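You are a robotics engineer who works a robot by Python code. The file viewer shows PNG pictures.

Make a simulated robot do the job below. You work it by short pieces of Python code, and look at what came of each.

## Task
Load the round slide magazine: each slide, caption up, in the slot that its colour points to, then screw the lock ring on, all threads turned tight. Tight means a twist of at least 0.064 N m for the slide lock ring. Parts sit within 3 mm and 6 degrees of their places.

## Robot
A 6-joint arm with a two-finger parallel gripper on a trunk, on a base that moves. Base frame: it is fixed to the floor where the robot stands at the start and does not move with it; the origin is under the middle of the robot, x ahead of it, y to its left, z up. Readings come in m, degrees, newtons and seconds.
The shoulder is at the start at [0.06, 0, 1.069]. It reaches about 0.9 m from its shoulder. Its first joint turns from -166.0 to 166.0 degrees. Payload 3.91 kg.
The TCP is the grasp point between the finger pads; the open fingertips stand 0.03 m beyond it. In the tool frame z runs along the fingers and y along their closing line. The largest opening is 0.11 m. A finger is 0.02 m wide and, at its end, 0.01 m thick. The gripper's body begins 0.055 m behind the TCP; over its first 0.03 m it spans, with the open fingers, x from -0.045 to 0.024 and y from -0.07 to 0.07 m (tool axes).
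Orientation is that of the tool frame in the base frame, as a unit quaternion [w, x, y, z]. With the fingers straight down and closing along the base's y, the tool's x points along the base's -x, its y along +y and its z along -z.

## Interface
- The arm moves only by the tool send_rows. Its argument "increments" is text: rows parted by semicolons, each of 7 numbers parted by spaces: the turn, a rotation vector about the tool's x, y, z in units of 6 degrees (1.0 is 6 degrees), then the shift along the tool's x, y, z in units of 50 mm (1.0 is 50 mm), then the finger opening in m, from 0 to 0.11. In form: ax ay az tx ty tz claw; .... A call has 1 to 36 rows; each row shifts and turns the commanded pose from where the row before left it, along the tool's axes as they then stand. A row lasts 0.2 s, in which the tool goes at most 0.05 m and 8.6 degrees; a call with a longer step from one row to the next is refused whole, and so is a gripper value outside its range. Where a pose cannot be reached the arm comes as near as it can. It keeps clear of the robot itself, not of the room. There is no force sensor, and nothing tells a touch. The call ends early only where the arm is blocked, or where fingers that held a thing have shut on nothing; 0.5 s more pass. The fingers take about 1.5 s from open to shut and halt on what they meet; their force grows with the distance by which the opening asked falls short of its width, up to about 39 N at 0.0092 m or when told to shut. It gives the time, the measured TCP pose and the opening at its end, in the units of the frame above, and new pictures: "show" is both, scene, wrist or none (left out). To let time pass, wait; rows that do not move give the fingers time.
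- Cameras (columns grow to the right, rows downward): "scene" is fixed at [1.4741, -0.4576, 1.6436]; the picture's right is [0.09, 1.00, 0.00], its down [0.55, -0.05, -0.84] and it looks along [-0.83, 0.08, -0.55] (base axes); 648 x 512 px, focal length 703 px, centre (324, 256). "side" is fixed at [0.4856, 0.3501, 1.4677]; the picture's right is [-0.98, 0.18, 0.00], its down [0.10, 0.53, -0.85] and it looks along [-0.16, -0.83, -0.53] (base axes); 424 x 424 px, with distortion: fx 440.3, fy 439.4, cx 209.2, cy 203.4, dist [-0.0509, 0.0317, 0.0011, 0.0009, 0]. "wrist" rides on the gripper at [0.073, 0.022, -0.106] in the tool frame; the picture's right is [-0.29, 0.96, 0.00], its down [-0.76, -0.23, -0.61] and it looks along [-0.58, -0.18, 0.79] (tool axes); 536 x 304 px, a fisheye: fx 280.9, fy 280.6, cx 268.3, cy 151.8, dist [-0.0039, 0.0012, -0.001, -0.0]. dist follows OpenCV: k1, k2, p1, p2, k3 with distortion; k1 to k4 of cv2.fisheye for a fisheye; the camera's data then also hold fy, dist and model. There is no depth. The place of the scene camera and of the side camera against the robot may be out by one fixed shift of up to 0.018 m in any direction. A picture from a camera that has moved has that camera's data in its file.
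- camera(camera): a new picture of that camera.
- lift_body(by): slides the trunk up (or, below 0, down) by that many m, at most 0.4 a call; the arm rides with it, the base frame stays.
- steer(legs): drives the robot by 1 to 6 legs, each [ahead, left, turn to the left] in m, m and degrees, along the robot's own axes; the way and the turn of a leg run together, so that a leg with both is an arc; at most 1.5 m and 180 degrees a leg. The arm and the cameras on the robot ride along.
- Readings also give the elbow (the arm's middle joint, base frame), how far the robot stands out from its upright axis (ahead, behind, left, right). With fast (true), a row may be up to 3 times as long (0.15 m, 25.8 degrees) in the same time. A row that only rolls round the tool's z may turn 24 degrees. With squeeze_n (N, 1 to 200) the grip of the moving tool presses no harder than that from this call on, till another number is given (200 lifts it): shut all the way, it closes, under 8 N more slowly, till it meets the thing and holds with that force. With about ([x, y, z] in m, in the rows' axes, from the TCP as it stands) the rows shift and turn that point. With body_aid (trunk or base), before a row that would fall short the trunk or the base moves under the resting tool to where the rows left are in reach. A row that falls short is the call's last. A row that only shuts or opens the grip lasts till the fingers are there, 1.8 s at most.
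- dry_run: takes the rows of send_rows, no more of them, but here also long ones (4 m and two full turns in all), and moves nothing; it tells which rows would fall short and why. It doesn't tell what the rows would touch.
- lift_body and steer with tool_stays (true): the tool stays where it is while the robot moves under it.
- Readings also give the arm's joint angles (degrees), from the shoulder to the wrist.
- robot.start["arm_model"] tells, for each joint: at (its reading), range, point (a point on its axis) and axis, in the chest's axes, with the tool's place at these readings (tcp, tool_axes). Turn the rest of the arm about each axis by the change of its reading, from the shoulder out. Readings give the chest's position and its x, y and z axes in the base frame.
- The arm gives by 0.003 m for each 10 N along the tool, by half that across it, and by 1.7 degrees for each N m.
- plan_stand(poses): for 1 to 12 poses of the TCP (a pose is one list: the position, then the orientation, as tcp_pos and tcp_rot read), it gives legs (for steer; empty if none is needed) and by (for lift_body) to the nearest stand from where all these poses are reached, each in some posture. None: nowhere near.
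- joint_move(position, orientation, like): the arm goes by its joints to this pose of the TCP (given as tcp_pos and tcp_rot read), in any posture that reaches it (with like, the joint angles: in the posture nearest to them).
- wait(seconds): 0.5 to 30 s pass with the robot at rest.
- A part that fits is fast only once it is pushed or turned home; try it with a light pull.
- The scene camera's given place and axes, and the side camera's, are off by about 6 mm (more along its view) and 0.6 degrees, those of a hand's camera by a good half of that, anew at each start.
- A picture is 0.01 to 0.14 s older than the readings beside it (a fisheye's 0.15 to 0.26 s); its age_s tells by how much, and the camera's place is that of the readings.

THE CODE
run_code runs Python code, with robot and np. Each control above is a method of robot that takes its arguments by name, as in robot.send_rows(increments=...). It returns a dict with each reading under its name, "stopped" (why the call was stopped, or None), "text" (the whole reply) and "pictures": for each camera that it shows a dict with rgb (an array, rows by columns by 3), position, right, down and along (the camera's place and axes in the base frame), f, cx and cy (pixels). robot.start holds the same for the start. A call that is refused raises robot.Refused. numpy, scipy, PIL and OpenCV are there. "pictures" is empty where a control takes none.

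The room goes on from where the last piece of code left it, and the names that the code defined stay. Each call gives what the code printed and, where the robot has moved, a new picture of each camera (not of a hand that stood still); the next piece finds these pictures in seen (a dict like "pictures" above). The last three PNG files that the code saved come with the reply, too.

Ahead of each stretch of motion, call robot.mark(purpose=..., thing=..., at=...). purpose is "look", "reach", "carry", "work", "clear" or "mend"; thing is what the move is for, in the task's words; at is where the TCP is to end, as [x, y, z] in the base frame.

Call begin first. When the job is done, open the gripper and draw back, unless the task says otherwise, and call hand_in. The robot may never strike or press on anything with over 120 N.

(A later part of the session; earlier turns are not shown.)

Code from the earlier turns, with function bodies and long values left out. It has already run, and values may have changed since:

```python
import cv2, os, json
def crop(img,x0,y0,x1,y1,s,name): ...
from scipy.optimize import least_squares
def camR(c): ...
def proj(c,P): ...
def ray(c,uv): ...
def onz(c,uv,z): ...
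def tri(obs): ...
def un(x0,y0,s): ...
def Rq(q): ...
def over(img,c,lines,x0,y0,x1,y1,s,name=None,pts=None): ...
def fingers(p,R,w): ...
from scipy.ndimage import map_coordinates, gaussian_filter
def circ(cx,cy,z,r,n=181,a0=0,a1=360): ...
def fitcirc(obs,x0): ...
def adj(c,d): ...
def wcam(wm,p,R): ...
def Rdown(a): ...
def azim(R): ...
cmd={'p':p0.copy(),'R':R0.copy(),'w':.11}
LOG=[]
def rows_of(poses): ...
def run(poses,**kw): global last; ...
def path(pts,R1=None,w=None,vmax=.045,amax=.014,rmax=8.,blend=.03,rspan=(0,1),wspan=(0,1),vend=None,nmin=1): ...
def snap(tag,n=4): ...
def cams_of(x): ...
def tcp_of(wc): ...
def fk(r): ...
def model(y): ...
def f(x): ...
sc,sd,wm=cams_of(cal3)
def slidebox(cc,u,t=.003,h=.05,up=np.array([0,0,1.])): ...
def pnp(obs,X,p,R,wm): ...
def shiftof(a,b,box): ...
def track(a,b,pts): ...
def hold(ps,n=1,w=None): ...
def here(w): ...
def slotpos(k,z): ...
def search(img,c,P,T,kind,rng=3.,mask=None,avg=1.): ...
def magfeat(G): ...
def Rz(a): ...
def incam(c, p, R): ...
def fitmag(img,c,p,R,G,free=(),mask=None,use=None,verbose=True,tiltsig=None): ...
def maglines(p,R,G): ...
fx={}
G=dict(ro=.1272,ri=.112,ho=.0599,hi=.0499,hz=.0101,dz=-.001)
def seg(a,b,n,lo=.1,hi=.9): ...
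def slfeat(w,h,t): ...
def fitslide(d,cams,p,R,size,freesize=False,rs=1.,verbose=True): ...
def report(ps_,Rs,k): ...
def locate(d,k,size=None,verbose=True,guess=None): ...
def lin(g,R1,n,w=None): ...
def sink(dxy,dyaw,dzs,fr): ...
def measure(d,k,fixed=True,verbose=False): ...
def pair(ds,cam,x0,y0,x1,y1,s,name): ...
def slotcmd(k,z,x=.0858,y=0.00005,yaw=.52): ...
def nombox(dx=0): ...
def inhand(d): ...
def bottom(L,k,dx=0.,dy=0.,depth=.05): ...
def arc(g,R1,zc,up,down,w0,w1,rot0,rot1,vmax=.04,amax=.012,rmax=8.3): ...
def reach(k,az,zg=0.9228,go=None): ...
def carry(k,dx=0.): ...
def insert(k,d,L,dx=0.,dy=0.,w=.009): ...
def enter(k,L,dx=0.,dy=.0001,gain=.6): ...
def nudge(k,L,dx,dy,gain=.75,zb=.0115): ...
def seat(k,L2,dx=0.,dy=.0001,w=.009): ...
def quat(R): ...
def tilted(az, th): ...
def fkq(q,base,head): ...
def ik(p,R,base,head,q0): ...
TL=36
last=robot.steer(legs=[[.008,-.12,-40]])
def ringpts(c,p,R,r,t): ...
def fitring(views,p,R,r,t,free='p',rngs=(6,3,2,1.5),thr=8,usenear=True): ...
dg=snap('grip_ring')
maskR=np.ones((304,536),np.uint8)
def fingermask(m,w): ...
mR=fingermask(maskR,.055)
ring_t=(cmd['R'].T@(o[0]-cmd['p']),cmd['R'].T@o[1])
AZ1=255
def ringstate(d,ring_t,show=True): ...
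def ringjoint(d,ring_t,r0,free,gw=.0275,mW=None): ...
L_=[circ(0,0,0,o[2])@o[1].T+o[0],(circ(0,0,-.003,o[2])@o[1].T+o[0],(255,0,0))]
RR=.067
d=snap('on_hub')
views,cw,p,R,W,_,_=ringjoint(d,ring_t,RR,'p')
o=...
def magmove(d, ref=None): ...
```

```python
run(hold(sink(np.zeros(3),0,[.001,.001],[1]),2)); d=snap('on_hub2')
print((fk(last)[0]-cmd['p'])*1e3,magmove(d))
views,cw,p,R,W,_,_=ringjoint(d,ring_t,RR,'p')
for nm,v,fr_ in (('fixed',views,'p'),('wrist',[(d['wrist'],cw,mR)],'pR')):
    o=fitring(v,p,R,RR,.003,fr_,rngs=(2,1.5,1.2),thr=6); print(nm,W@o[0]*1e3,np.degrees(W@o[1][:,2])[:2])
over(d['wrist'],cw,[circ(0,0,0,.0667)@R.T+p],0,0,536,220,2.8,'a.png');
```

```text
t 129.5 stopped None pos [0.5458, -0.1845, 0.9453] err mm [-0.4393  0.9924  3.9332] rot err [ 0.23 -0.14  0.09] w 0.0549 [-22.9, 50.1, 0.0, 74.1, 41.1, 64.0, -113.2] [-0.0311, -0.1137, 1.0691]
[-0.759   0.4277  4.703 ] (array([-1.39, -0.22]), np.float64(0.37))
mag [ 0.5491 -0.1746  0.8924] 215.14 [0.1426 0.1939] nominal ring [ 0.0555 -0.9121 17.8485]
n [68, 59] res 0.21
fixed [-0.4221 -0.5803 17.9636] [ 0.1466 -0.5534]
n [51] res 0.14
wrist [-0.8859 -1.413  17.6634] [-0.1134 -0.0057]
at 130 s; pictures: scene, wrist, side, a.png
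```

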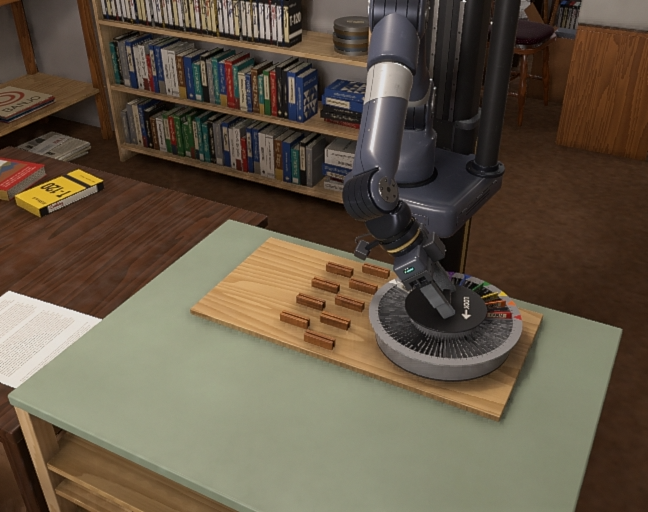

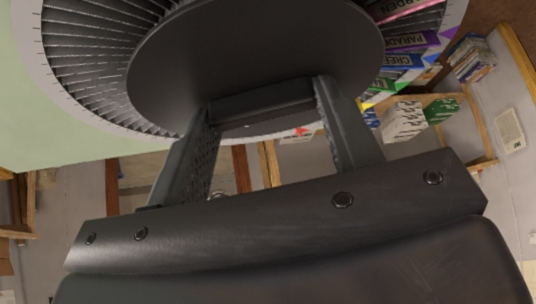

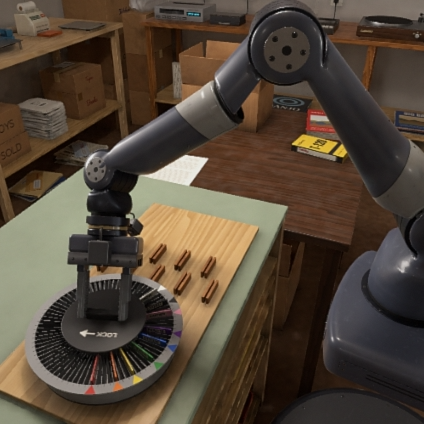

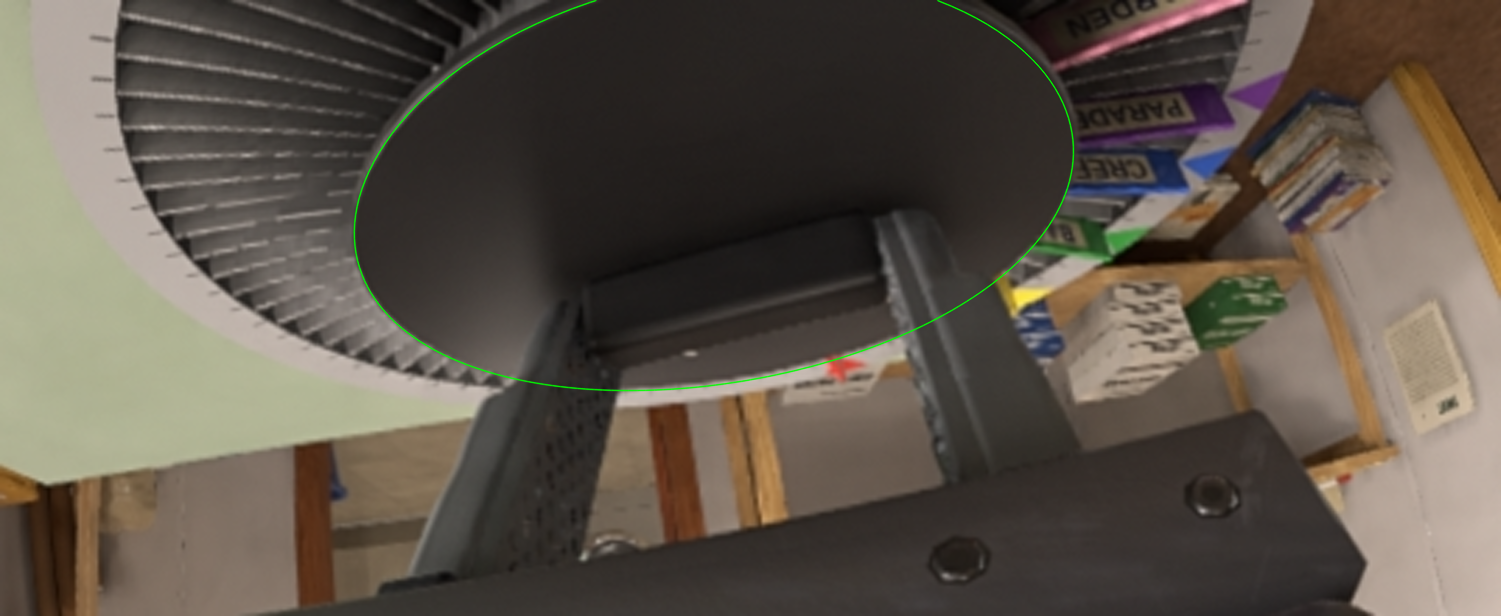

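```python
cn=np.array([.01,0,.03]); c0=cmd['p']+cmd['R']@cn+[0,0,.002]
gU=np.array([.5487,-.1752,.9462]); RU=Rdown(AZ1); c1=gU+RU@cn
robot.mark(purpose='reach',thing='lock ring',at=gU.tolist())
ps=[(cmd['p']+[0,0,.002],cmd['R'],0.),(cmd['p']+[0,0,.002],cmd['R'],.066)]
for s in (.12,.33,.55,.77,.93,1):
    R=tilted(AZ1,-TL*(1-s)); ps.append((c0+(c1-c0)*s+[0,0,.002*np.sin(np.pi*s)]-R@cn,R,.066))
ps=hold(ps,3); print(robot.dry_run(increments=rows_of(ps))['text'])
run(ps); d=snap('upright'); print(magmove(d))
def upstate(d,gw=.0275,zr=.0178,ma=None,verbose=True):
    global MAG
    mW=fingermask(maskR,2*gw); wc=wcam(wm,d['cp'],d['cR']); mM=mW.copy()
    cv2.fillConvexPoly(mM,cv2.convexHull(proj(wc,np.vstack([circ(MAG[0][0],MAG[0][1],MAG[0][2]+zr+z,.070) for z in(0,-.005)])).round().astype(np.int32)),0)
    pm,Rm,_,O=fitmag(d['wrist'],wc,MAG[0],Rz(MAG[1] if ma is None else ma),G,(),mM,use=('ro','ri','tick','div'),verbose=False)
    MAG=(pm,azim(Rm)); cw=incam(wc,pm,Rm); W=Rz(azim(Rm))
    o=fitring([(d['wrist'],cw,mW)],np.array([0,0,zr]),np.eye(3),RR,.003,'p',rngs=(4,2,1.5),thr=4)
    print('mag',pm,round(azim(Rm),2),np.degrees(Rm[:2,2]).round(2),'| tcp from rim centre',(W@Rm.T@(d['cp']-pm)*1e3).round(2),'| ring',(W@o[0]*1e3).round(2))
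    return cw,o,pm,Rm
MAG=(np.array([.5487,-.1752,.895]),215.15)
cw,o,pm,Rm=upstate(d,.033)
over(d['wrist'],cw,[circ(*o[0],RR)]+maglines(np.zeros(3),np.eye(3),G)[:2],40,0,500,220,3,'a.png'); crop(d['wrist'],40,0,500,220,3,'b.png')
```

```text
every row is in reach
t 132.0 stopped None pos [0.5493, -0.1739, 0.9478] err mm [0.6 1.3 1.6] rot err [ 0.3  -0.2   0.05] w 0.0658 [-37.1, 47.7, 0.0, 69.8, 0.3, 62.3, -77.8] [-0.0307, -0.1134, 1.0691]
(array([-1.38, -0.23]), np.float64(0.37))
n [32] res 0.33
mag [ 0.5475 -0.1754  0.8939] 215.16 [0.12 0.25] | tcp from rim centre [ 1.07 -0.03 52.28] | ring [-0.16 -0.93 17.95]
at 132 s; pictures: scene, wrist, side, a.png, b.png
```

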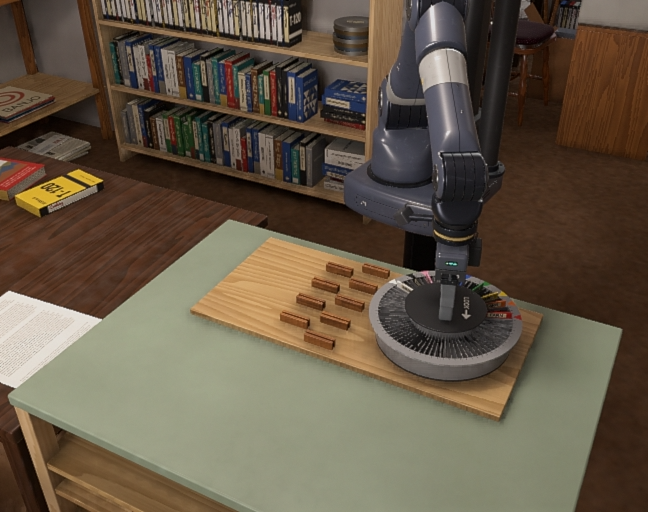

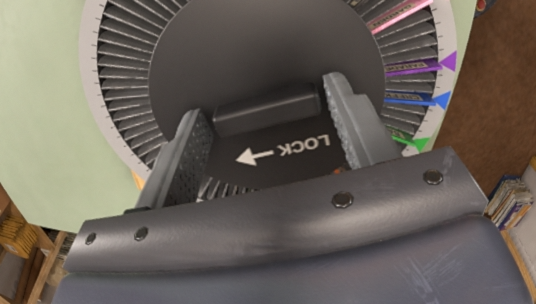

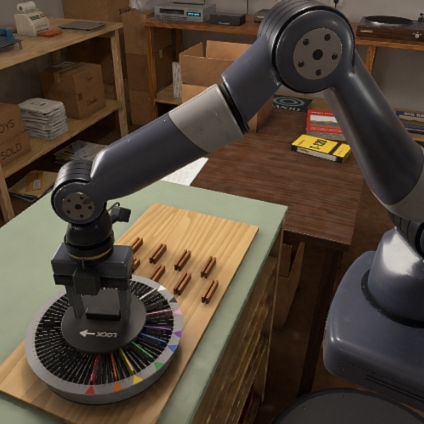

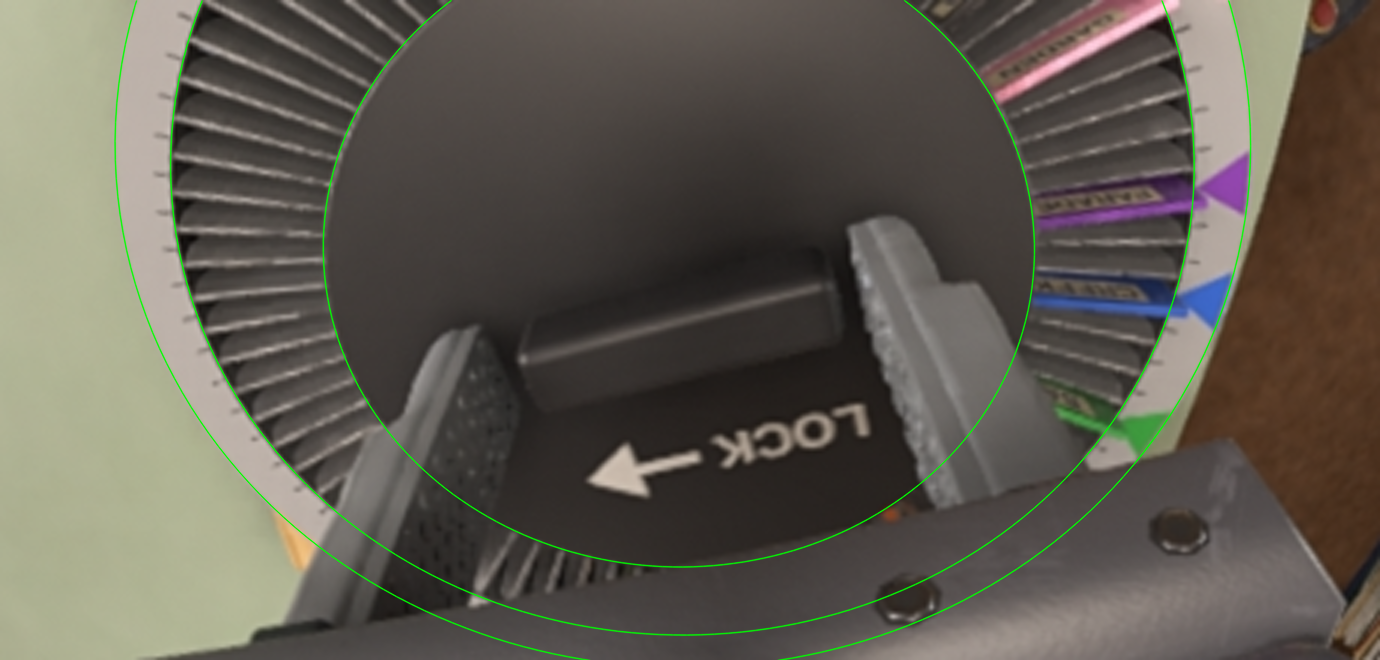

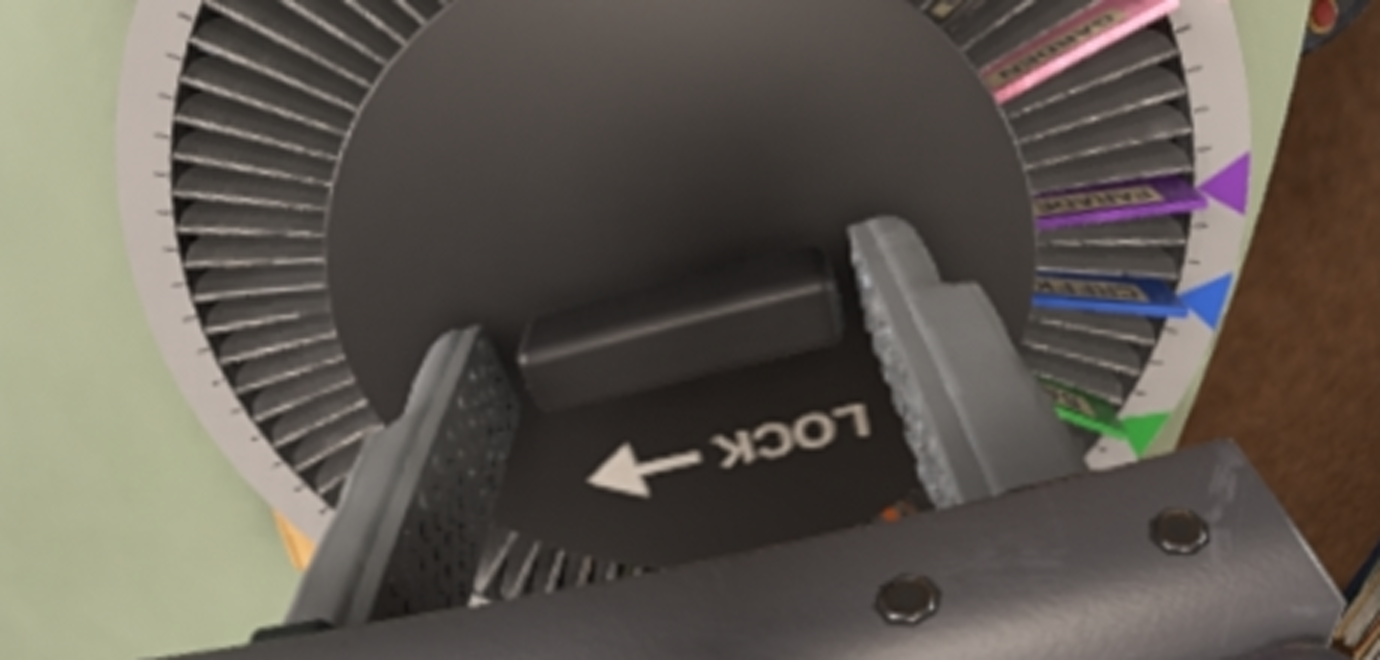

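```python
g=cmd['p']+[-.0007,-.0003,-.0015]
robot.mark(purpose='work',thing='lock ring',at=(g-[0,0,.005]).round(4).tolist())
run([(g,cmd['R'],.066),(g,cmd['R'],0.)],squeeze_n=25); dU=snap('regrip'); cw,o,pm,Rm=upstate(dU); print(magmove(dU))
TURN=0
def screw(deg,dz,step=12,nh=2):
    global TURN
    n=int(np.ceil(abs(deg)/step))
    ps=[(cmd['p']-[0,0,dz*i/n],Rz(-deg*i/n)@cmd['R'],0.) for i in range(1,n+1)]
    run(hold(ps,nh),**({'fast':True} if abs(deg)/n>8.5 and dz else {})); TURN+=deg
    d=snap('turn%d'%TURN,3); cw,o,pm,Rm=upstate(d,zr=globals()['o'][0][2]); globals()['o']=o
    print('turned',TURN,'magazine',magmove(d),'label shift px',(track(dU['wrist'],d['wrist'],[(240,159),(325,141)])-[(240,159),(325,141)]).round(2).tolist())
    return d
run([(cmd['p']-[0,0,.0015],cmd['R'],0.)])
d=screw(24,.0003,step=8)
pair((dU,d),'side',15,265,195,410,4,'a.png')
```

```text
t 133.0 stopped None pos [0.5477, -0.1741, 0.9469] err mm [-0.3  1.4  2.2] rot err [0.25 0.05 0.05] w 0.0551 [-37.1, 47.8, 0.0, 69.9, 0.3, 62.3, -77.8] [-0.0307, -0.1134, 1.0691]
n [34] res 0.16
mag [ 0.548  -0.1758  0.8941] 215.15 [-0.01  0.28] | tcp from rim centre [ 0.    0.1  50.58] | ring [-0.09  0.02 17.61]
(array([-1.3 , -0.26]), np.float64(0.38))
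t 133.5 stopped None pos [0.5477, -0.1741, 0.9469] err mm [-0.3  1.4  3.7] rot err [0.25 0.05 0.05] w 0.055 [-37.2, 47.8, 0.0, 69.9, 0.3, 62.3, -77.7] [-0.031, -0.1136, 1.0692]
t 134.6 stopped None pos [0.5477, -0.1745, 0.9468] err mm [-0.3  1.   3.9] rot err [ 0.2  -0.16  0.18] w 0.055 [-37.2, 47.8, 0.0, 69.9, 0.3, 62.1, -53.9] [-0.031, -0.1136, 1.0691]
n [37] res 0.45
mag [ 0.5479 -0.1759  0.8929] 214.66 [0.11 0.16] | tcp from rim centre [-0.01  0.21 50.05] | ring [-0.67 -0.54 17.69]
turned 24 magazine (array([-1.27, -0.24]), np.float64(0.38)) label shift px [[-0.1, 0.04], [-0.01, -0.15]]
at 135 s; pictures: scene, wrist, side, a.png
```

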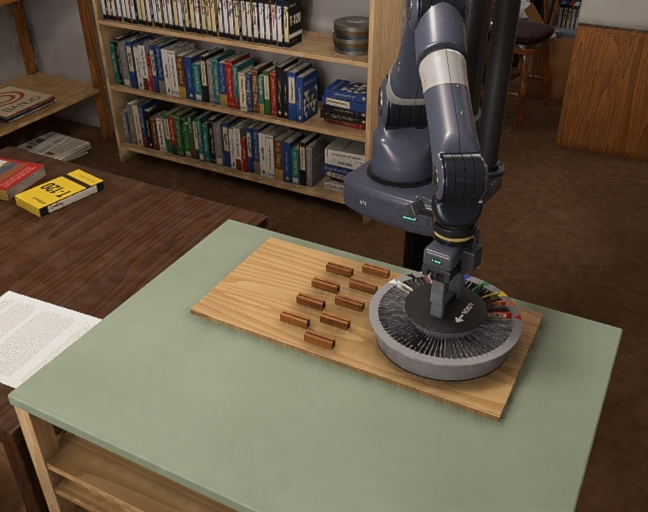

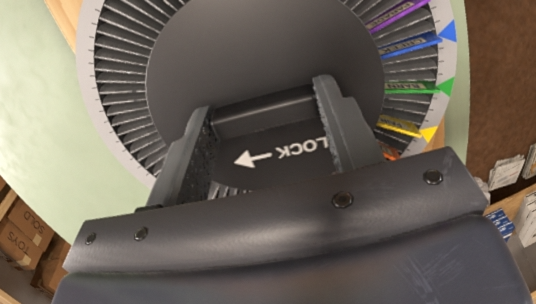

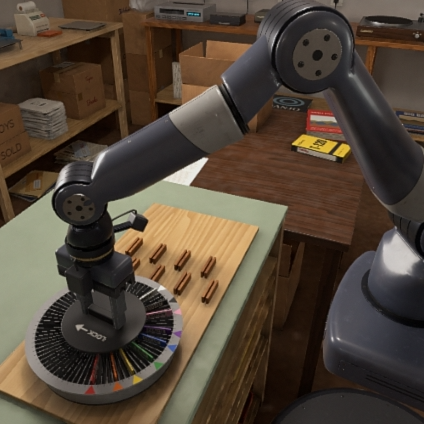

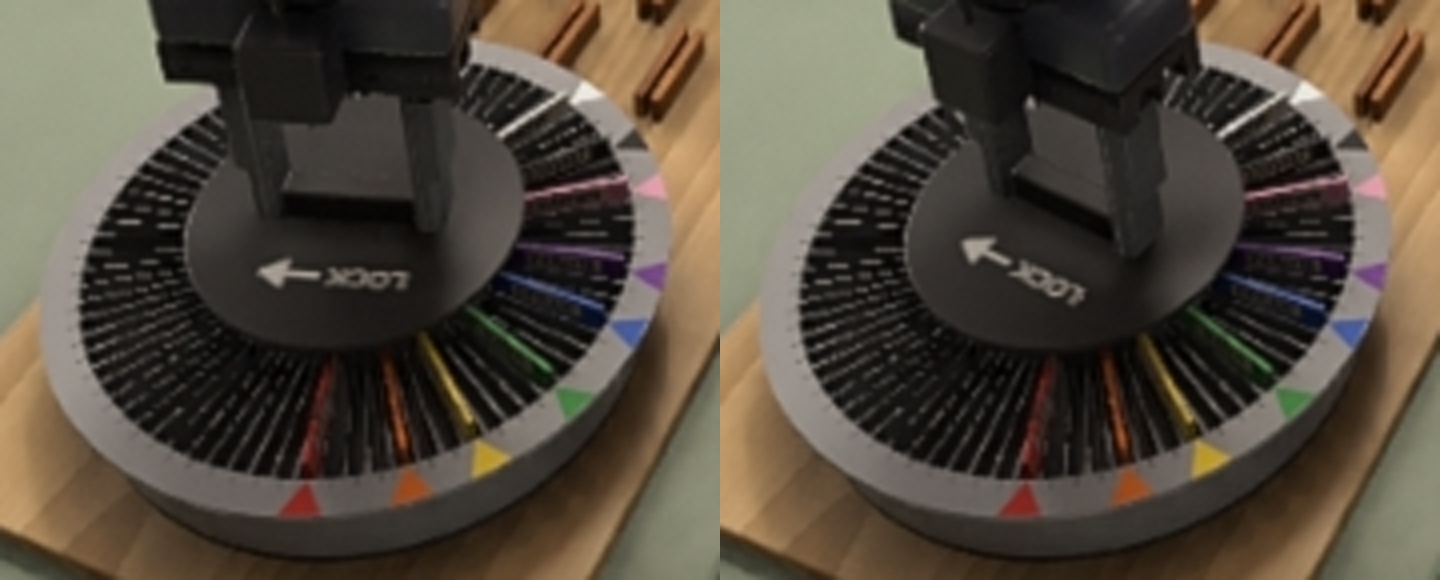

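```python
d=screw(48,.0007,step=8)
```

```text
t 136.3 stopped None pos [0.5485, -0.1734, 0.9463] err mm [0.5 2.1 4.1] rot err [-0.11 -0.23 -0.14] w 0.055 [-37.2, 47.8, 0.0, 70.2, 0.1, 61.7, -5.4] [-0.0306, -0.1136, 1.0691]
n [34] res 0.26
mag [ 0.5477 -0.1756  0.8932] 214.72 [0.3  0.04] | tcp from rim centre [ 0.03  0.11 48.98] | ring [-0.62  0.37 17.38]
turned 72 magazine (array([-1.27, -0.21]), np.float64(0.38)) label shift px [[-2.07, 0.43], [-0.17, -0.11]]
at 136 s; pictures: scene, wrist, side
```

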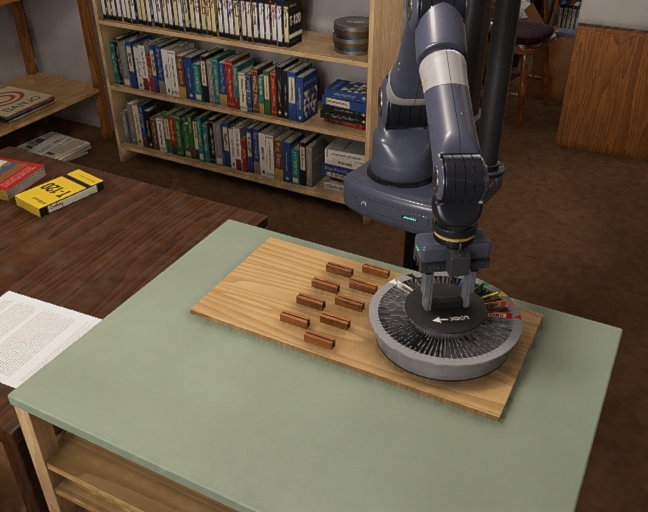

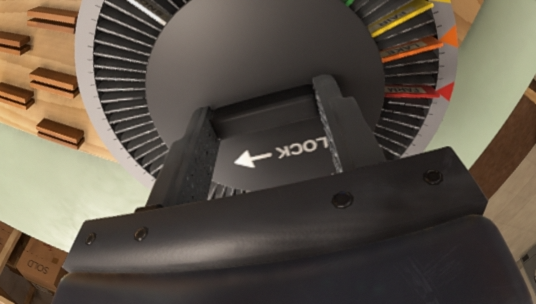

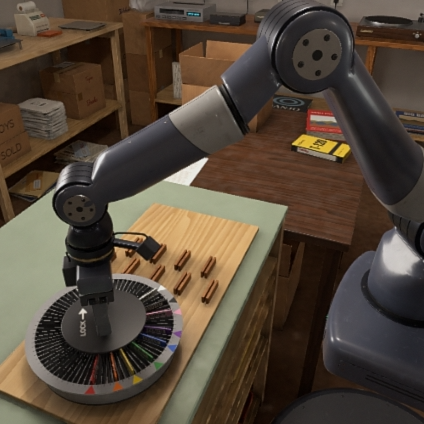

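```python
REF=[x for x in LOG if x['tag']=='steered'][0]
def rimprof(d,k,off):
    P=np.vstack([circ(off[0],off[1],0,r_,720,0,359.5) for r_ in(.119,.122,.124)]); uv=proj(fx[k],P)
    v=np.stack([map_coordinates(d[k][:,:,c].astype(float),[uv[:,1],uv[:,0]],order=1) for c in range(3)],1).reshape(3,720,3).mean(0)
    v=(v-v.mean(1,keepdims=True))/(v.mean(1,keepdims=True)+30); return v-np.median(v,0)
def magangle(d):
    s=0; sh=np.arange(-120,121)
    for k in fx:
        a=rimprof(REF,k,[0,0]); b=rimprof(d,k,Rz(214.8).T@[-.0013,-.0002,0]); s=s+np.array([(np.roll(a,i,0)*b).sum() for i in sh])
    return sh[s.argmax()]*.5
def label(d):
    g=d['wrist'][135:175,225:285].astype(float).mean(2); m=g>(g.max()+np.median(g))/2
    n,lab,stt,cen=cv2.connectedComponentsWithStats(m.astype(np.uint8)); return cen[1+stt[1:,4].argmax()]+[225,135]
def screw(deg,dz,step=8.4,nh=2):
    global TURN,o
    n=int(np.ceil(abs(deg)/step))
    r=run(hold([(cmd['p']-[0,0,dz*i/n],Rz(-deg*i/n)@cmd['R'],0.) for i in range(1,n+1)],nh)); TURN+=deg
    d=snap('turn%d'%TURN,3); ma=magangle(d); cw,o_,pm,Rm=upstate(d,zr=max(.0178-TURN*2.2e-5,.013),ma=214.6+ma)
    sl=label(d)-label(dU); print('turned',TURN,'magazine angle',ma,'label shift',sl.round(2),'fk z',fk(last)[0][2].round(4))
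    return d,(abs(ma-.4)>1.2 or np.abs(sl).max()>1.5 or r['stopped'] is not None)
print(magangle(d),magangle(dU),label(d)-label(dU))
for deg in (40,24,24):
    d,stop=screw(deg,deg*2.1e-5)
    if stop: break
```

```text
0.5 0.5 [-0.4847  0.1741]
t 137.8 stopped None pos [0.5475, -0.1743, 0.9445] err mm [-0.5   1.2   3.14] rot err [ 0.04 -0.25 -0.2 ] w 0.055 [-37.2, 47.8, 0.0, 70.2, -0.1, 61.6, 34.7] [-0.0306, -0.1135, 1.069]
n [36] res 0.28
mag [ 0.5478 -0.1754  0.8933] 215.1 [ 0.25 -0.02] | tcp from rim centre [ 0.02 -0.1  48.1 ] | ring [-0.23  0.78 16.2 ]
turned 112 magazine angle 0.5 label shift [ 0.3  -0.06] fk z 0.9457
t 138.9 stopped None pos [0.5475, -0.1743, 0.944] err mm [-0.5    1.2    3.144] rot err [-0.02 -0.26  0.23] w 0.055 [-37.2, 48.0, 0.0, 70.2, -0.1, 61.7, 58.4] [-0.0308, -0.1133, 1.0691]
n [36] res 0.24
mag [ 0.5478 -0.1753  0.8933] 214.59 [ 0.19 -0.1 ] | tcp from rim centre [ 0.02 -0.1  47.59] | ring [-0.11  1.12 15.46]
turned 136 magazine angle 0.5 label shift [ 0.31 -0.05] fk z 0.944
t 140.0 stopped None pos [0.549, -0.1746, 0.9432] err mm [1.    0.9   2.848] rot err [ 0.01 -0.16  0.27] w 0.055 [-37.2, 48.1, 0.0, 70.1, 0.0, 61.7, 82.4] [-0.0309, -0.1132, 1.0691]
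n [35] res 0.11
mag [ 0.5479 -0.1753  0.8933] 214.52 [ 0.12 -0.15] | tcp from rim centre [ 0.   -0.1  47.08] | ring [ 0.3   1.18 15.28]
turned 160 magazine angle 0.5 label shift [ 0.4  -0.02] fk z 0.9437
at 140 s; pictures: scene, wrist, side
```

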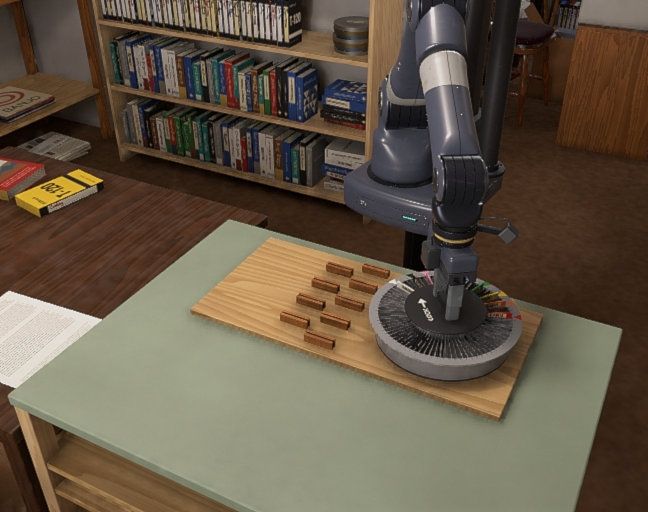

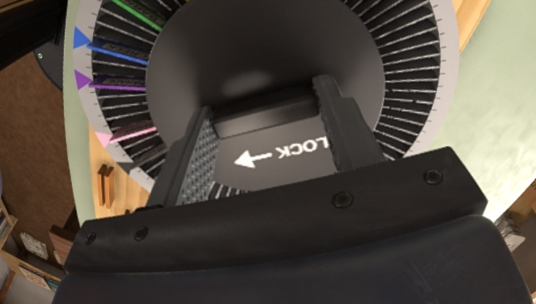

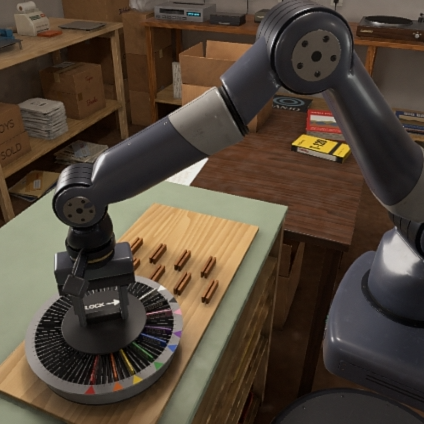

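```python
for i,deg in enumerate((24,16,16,16)):
    d,stop=screw(deg,deg*2.2e-5+(.0015 if i==0 else 0))
    if stop: break
print(magmove(d))
pair((dU,d),'side',15,265,195,410,4,'a.png')
```

```text
t 141.1 stopped None pos [0.5471, -0.1718, 0.9421] err mm [-0.9    3.7    3.776] rot err [ 0.2  -0.28  1.75] w 0.0551 [-37.2, 48.1, 0.0, 70.2, 0.2, 61.5, 104.6] [-0.0311, -0.1134, 1.0691]
n [36] res 0.15
mag [ 0.5481 -0.1759  0.8919] 211.09 [0.4  0.04] | tcp from rim centre [-0.44  0.41 46.43] | ring [ 0.46  0.97 15.03]
turned 184 magazine angle 0.5 label shift [3.05 1.46] fk z 0.9433
(array([-1.32, -0.18]), np.float64(0.34))
at 141 s; pictures: scene, wrist, side, a.png
```

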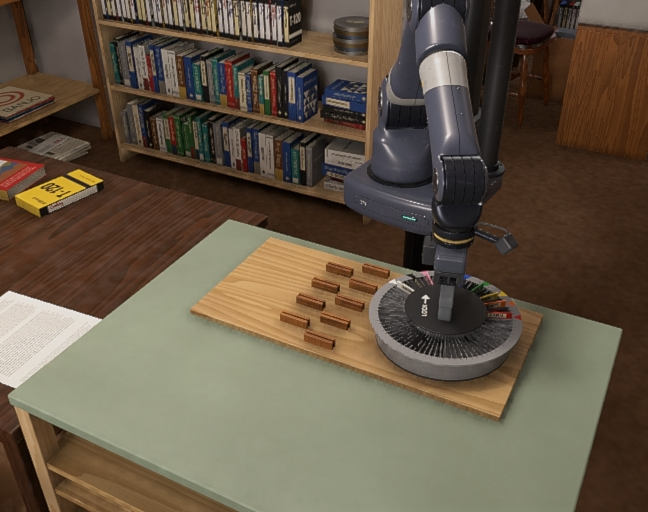

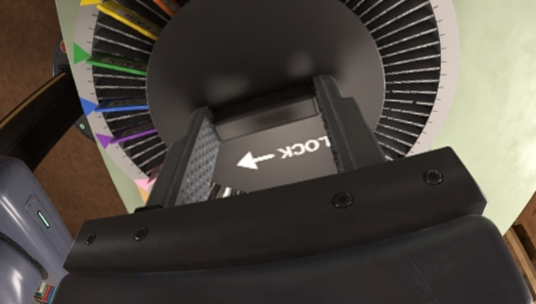

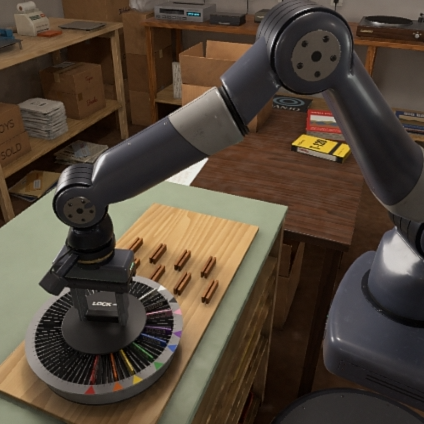

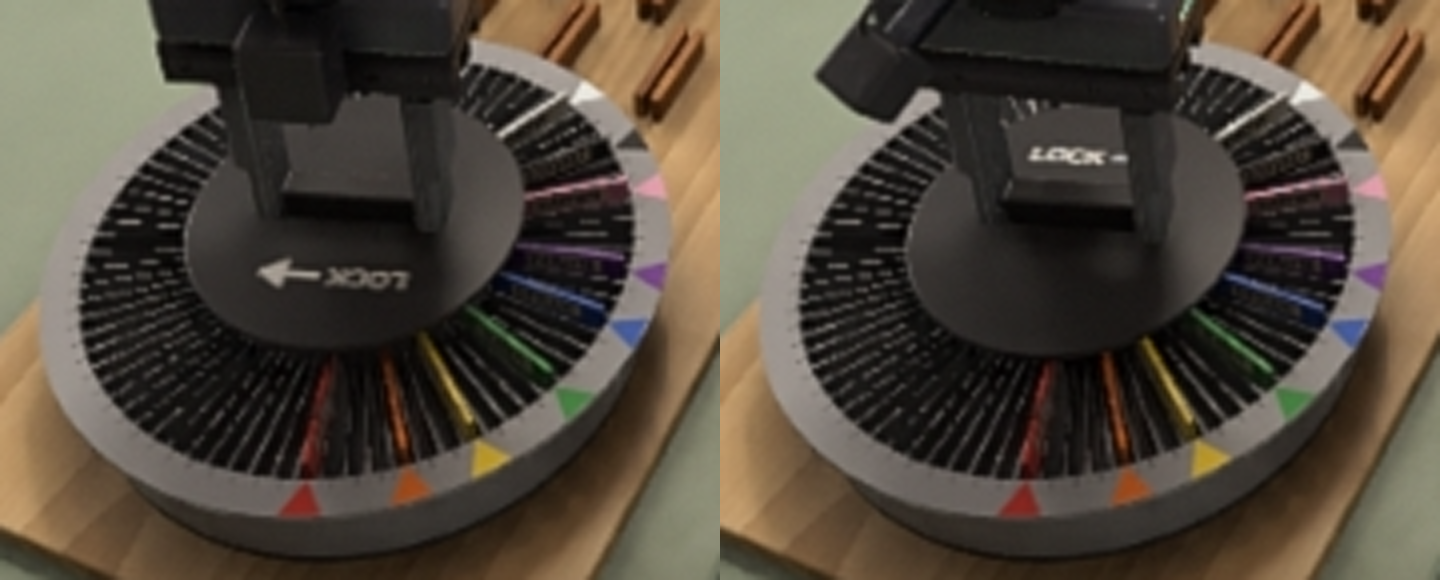

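```python
dT=d
robot.mark(purpose='work',thing='lock ring',at=(cmd['p']+[0,0,.0034]).round(4).tolist())
run(hold([(cmd['p']+[0,0,.001],Rz(1.2)@cmd['R'],0.),(cmd['p']+[0,0,.0034],Rz(1.2)@cmd['R'],0.)],3)); d=snap('pull')
upstate(d,zr=.0137,ma=214.4); print(magmove(d),magangle(d),label(d)-label(dU))
pair((dT,d),'side',15,265,195,410,4,'a.png')
```

```text
t 142.2 stopped None pos [0.5472, -0.1723, 0.9421] err mm [-0.8    3.2    0.376] rot err [ 0.16 -0.03  0.23] w 0.0551 [-37.1, 48.0, 0.0, 70.3, 0.2, 61.5, 105.0] [-0.0305, -0.1134, 1.069]
n [34] res 0.08
mag [ 0.5477 -0.176   0.8953] 214.58 [0.27 0.1 ] | tcp from rim centre [ 0.06  0.44 46.4 ] | ring [ 0.68  0.96 15.07]
(array([-1.31, -0.64]), np.float64(-0.1)) 0.0 [3.7371 1.8811]
at 142 s; pictures: scene, wrist, side, a.png
```

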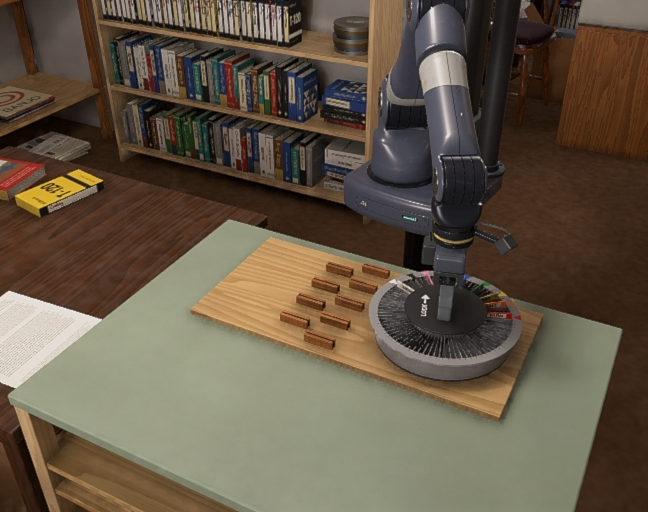

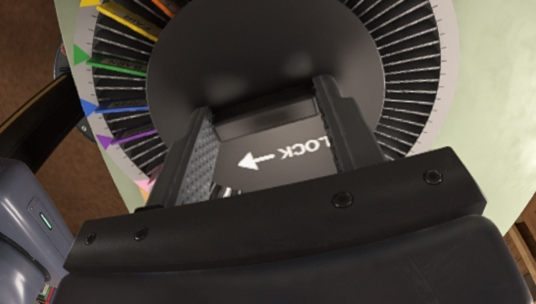

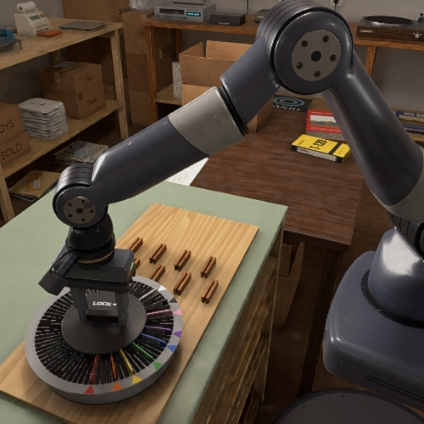

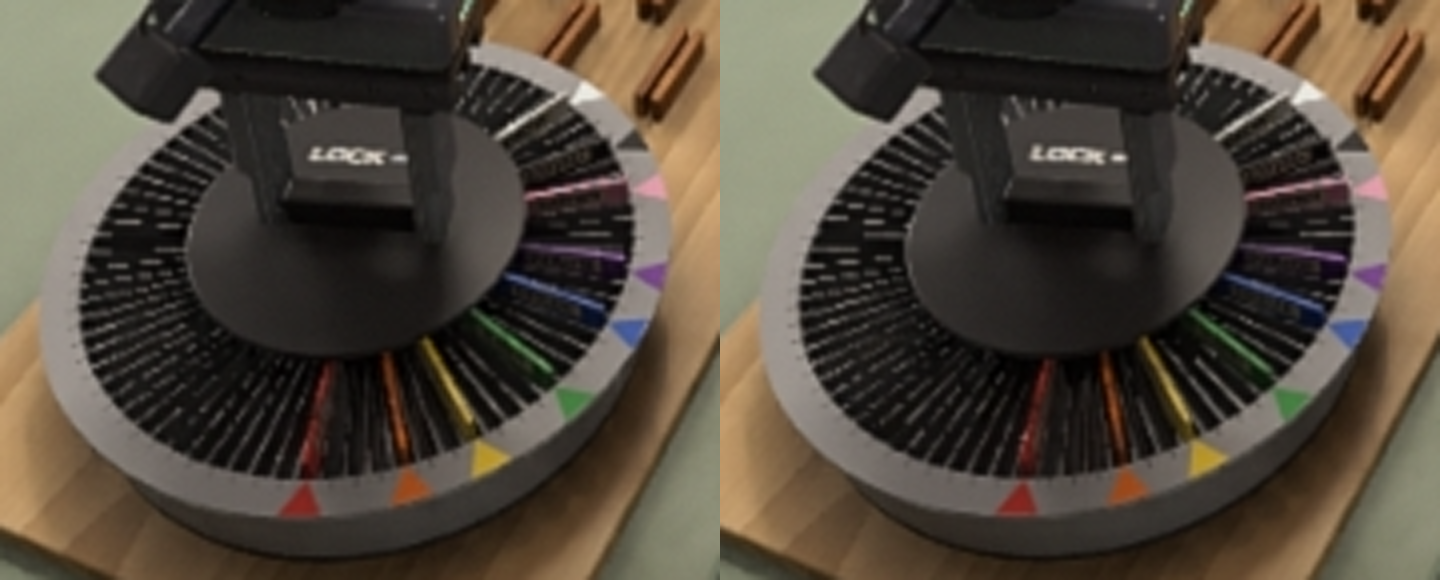

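```python
g=cmd['p']+[-.02,0,.12]
robot.mark(purpose='clear',thing='lock ring',at=g.round(4).tolist())
p1=cmd['p']-[0,0,.001]; R_=cmd['R']
sv=cmd['p'].copy(); cmd['p']=p1; up=path([p1+[0,0,.06],g],R_,.085,blend=.03,amax=.01); cmd['p']=sv
run([(p1,R_,0.),(p1,R_,.072)]+hold(up,2)); d=snap('end')
print(magmove(d),magangle(d))
wc=wcam(wm,d['cp'],d['cR']); mW=fingermask(maskR,.085)
x_,a_=magmove(d); off=Rz(214.8).T@np.r_[x_/1e3,0]
o=fitring([(d[k],fx[k],None) for k in fx],off+[0,0,.0137],np.eye(3),RR,.003,'pR',rngs=(2,1.5,1.2),thr=6); print('ring vs magazine',(o[0]-off)*1e3,np.degrees(o[1][:2,2]))
crop(d['scene'],360,255,535,390,7,'a.png'); crop(d['side'],15,265,195,410,7,'b.png'); crop(d['wrist'],90,0,420,160,4,'c.png')
```

```text
t 145.3 stopped None pos [0.5277, -0.1738, 1.0631] err mm [-0.3    1.7    1.376] rot err [ 0.07 -0.09  0.23] w 0.0853 [-37.0, 36.6, 0.0, 67.3, 0.1, 76.0, 104.9] [-0.0308, -0.1134, 1.0691]
(array([-1.27, -0.66]), np.float64(-0.1)) 0.0
n [69, 75] res 0.35
ring vs magazine [-0.0593  0.6303 14.1153] [0.5169 0.2819]
at 145 s; pictures: scene, wrist, side, a.png, b.png, c.png
```

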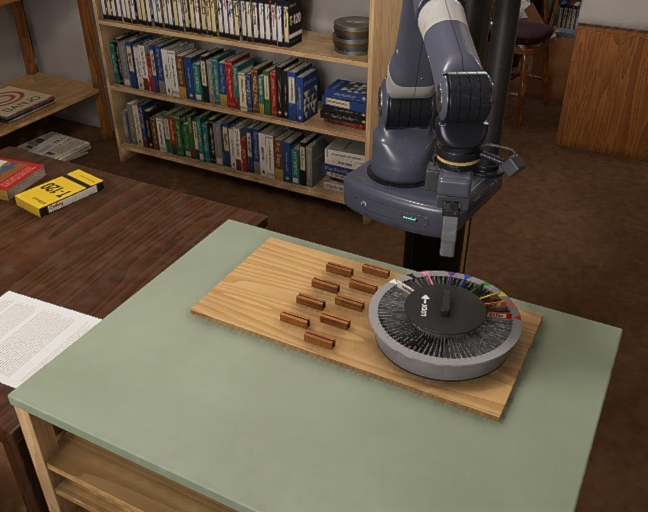

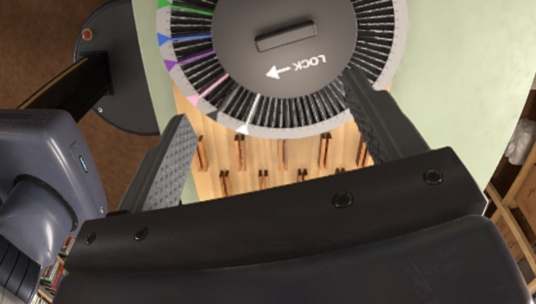

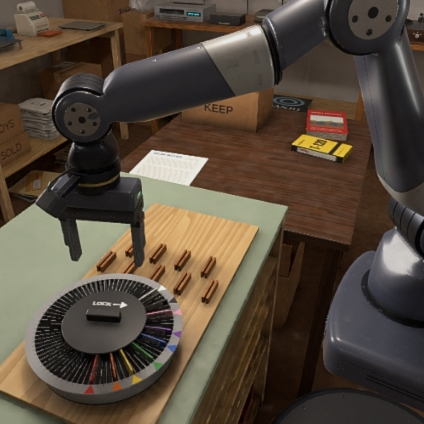

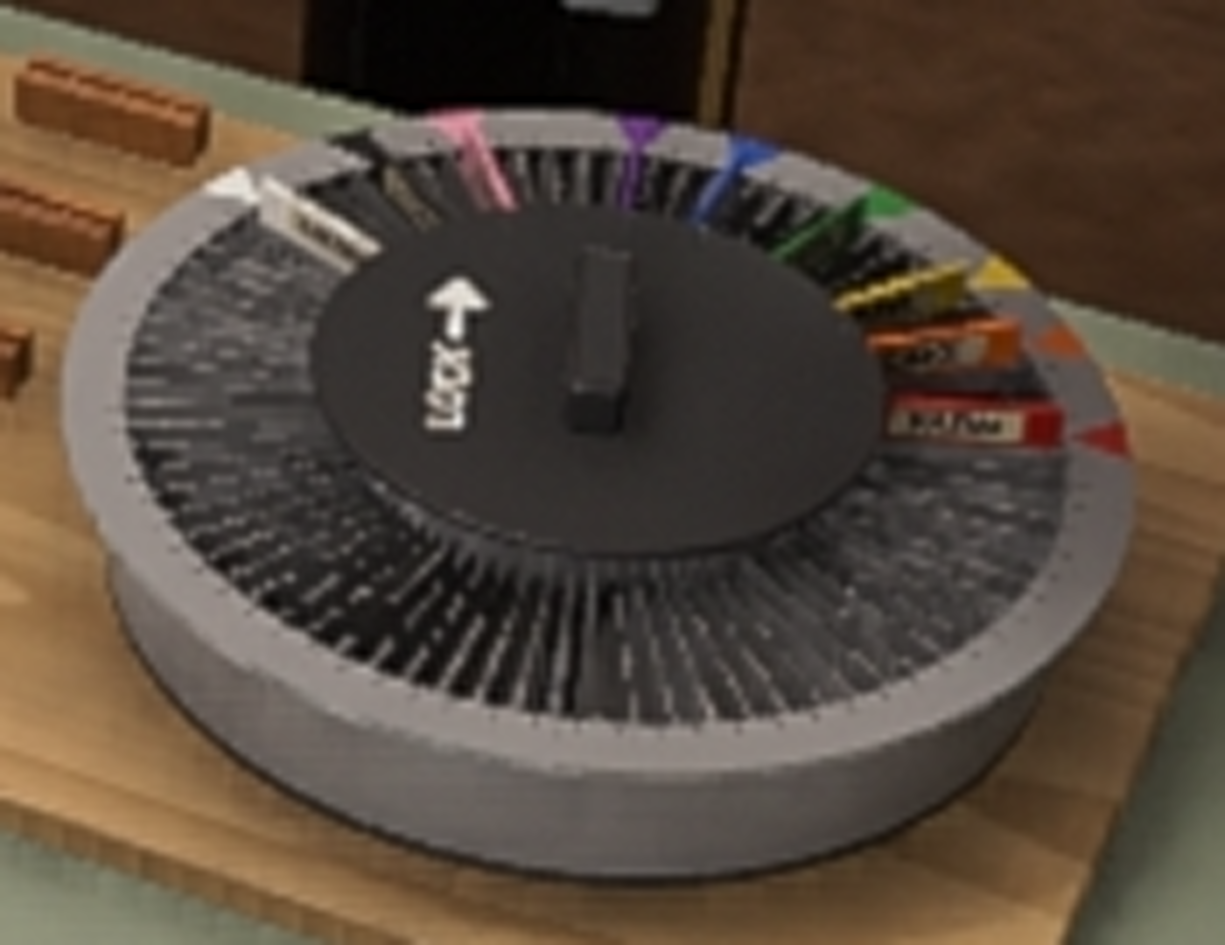

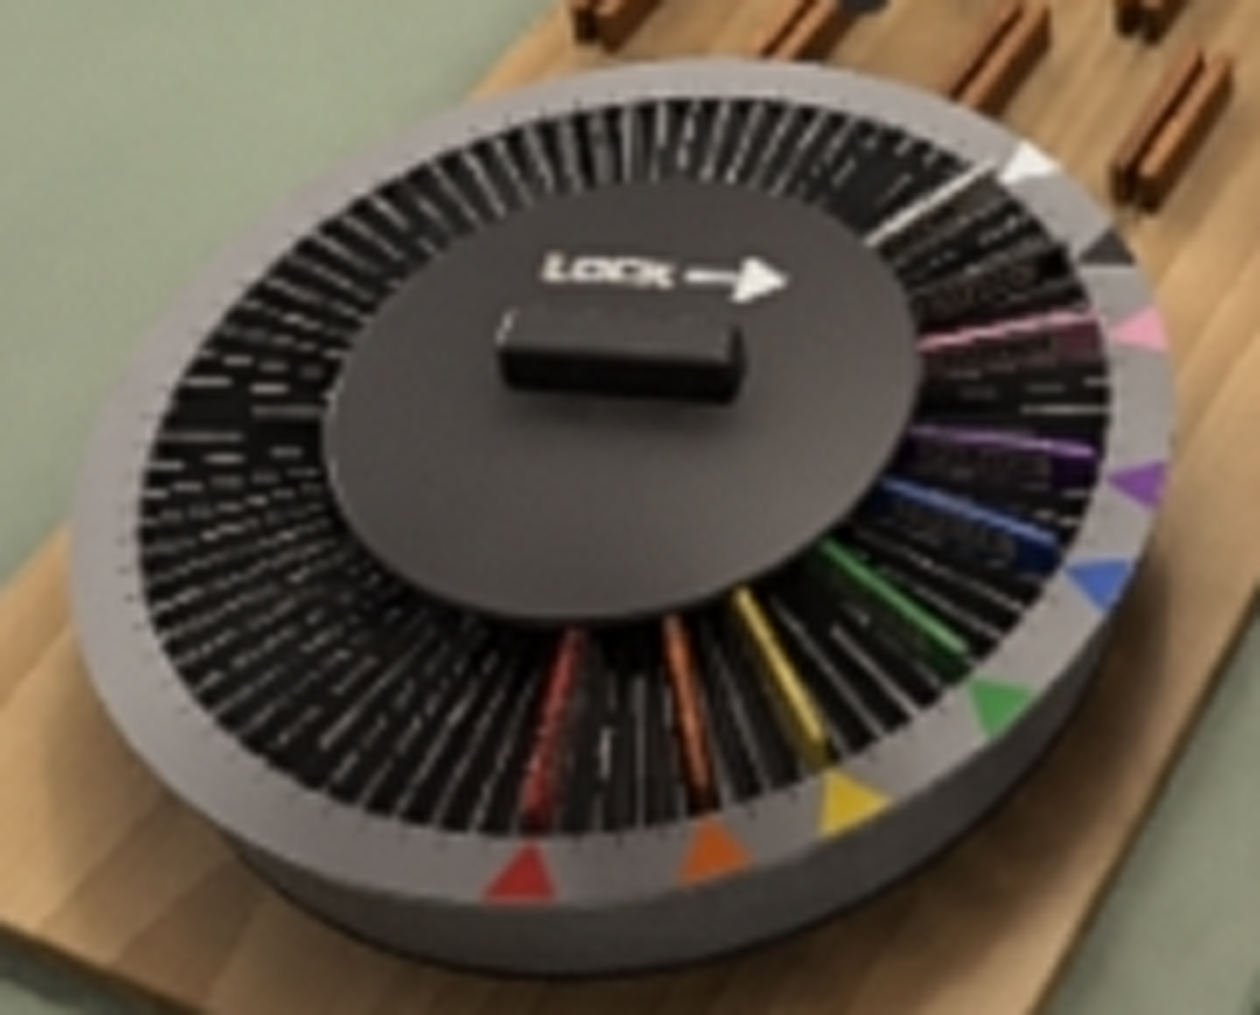

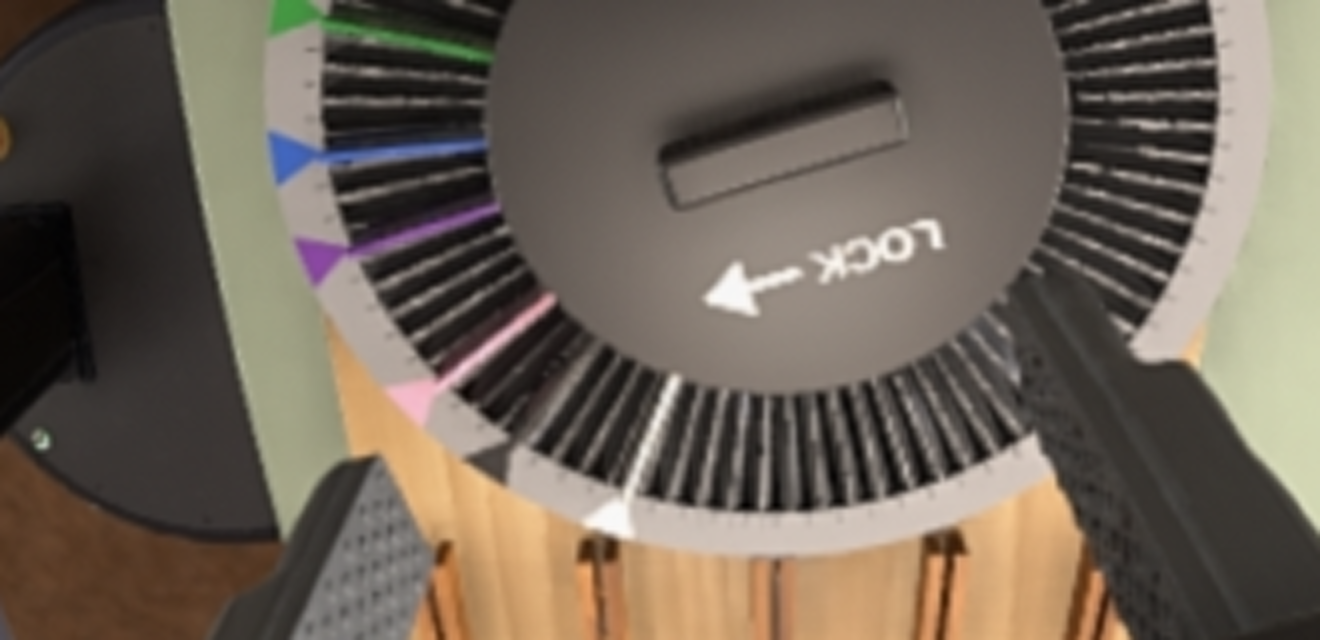

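Request:
hand_in()

```text
Handed in.
```

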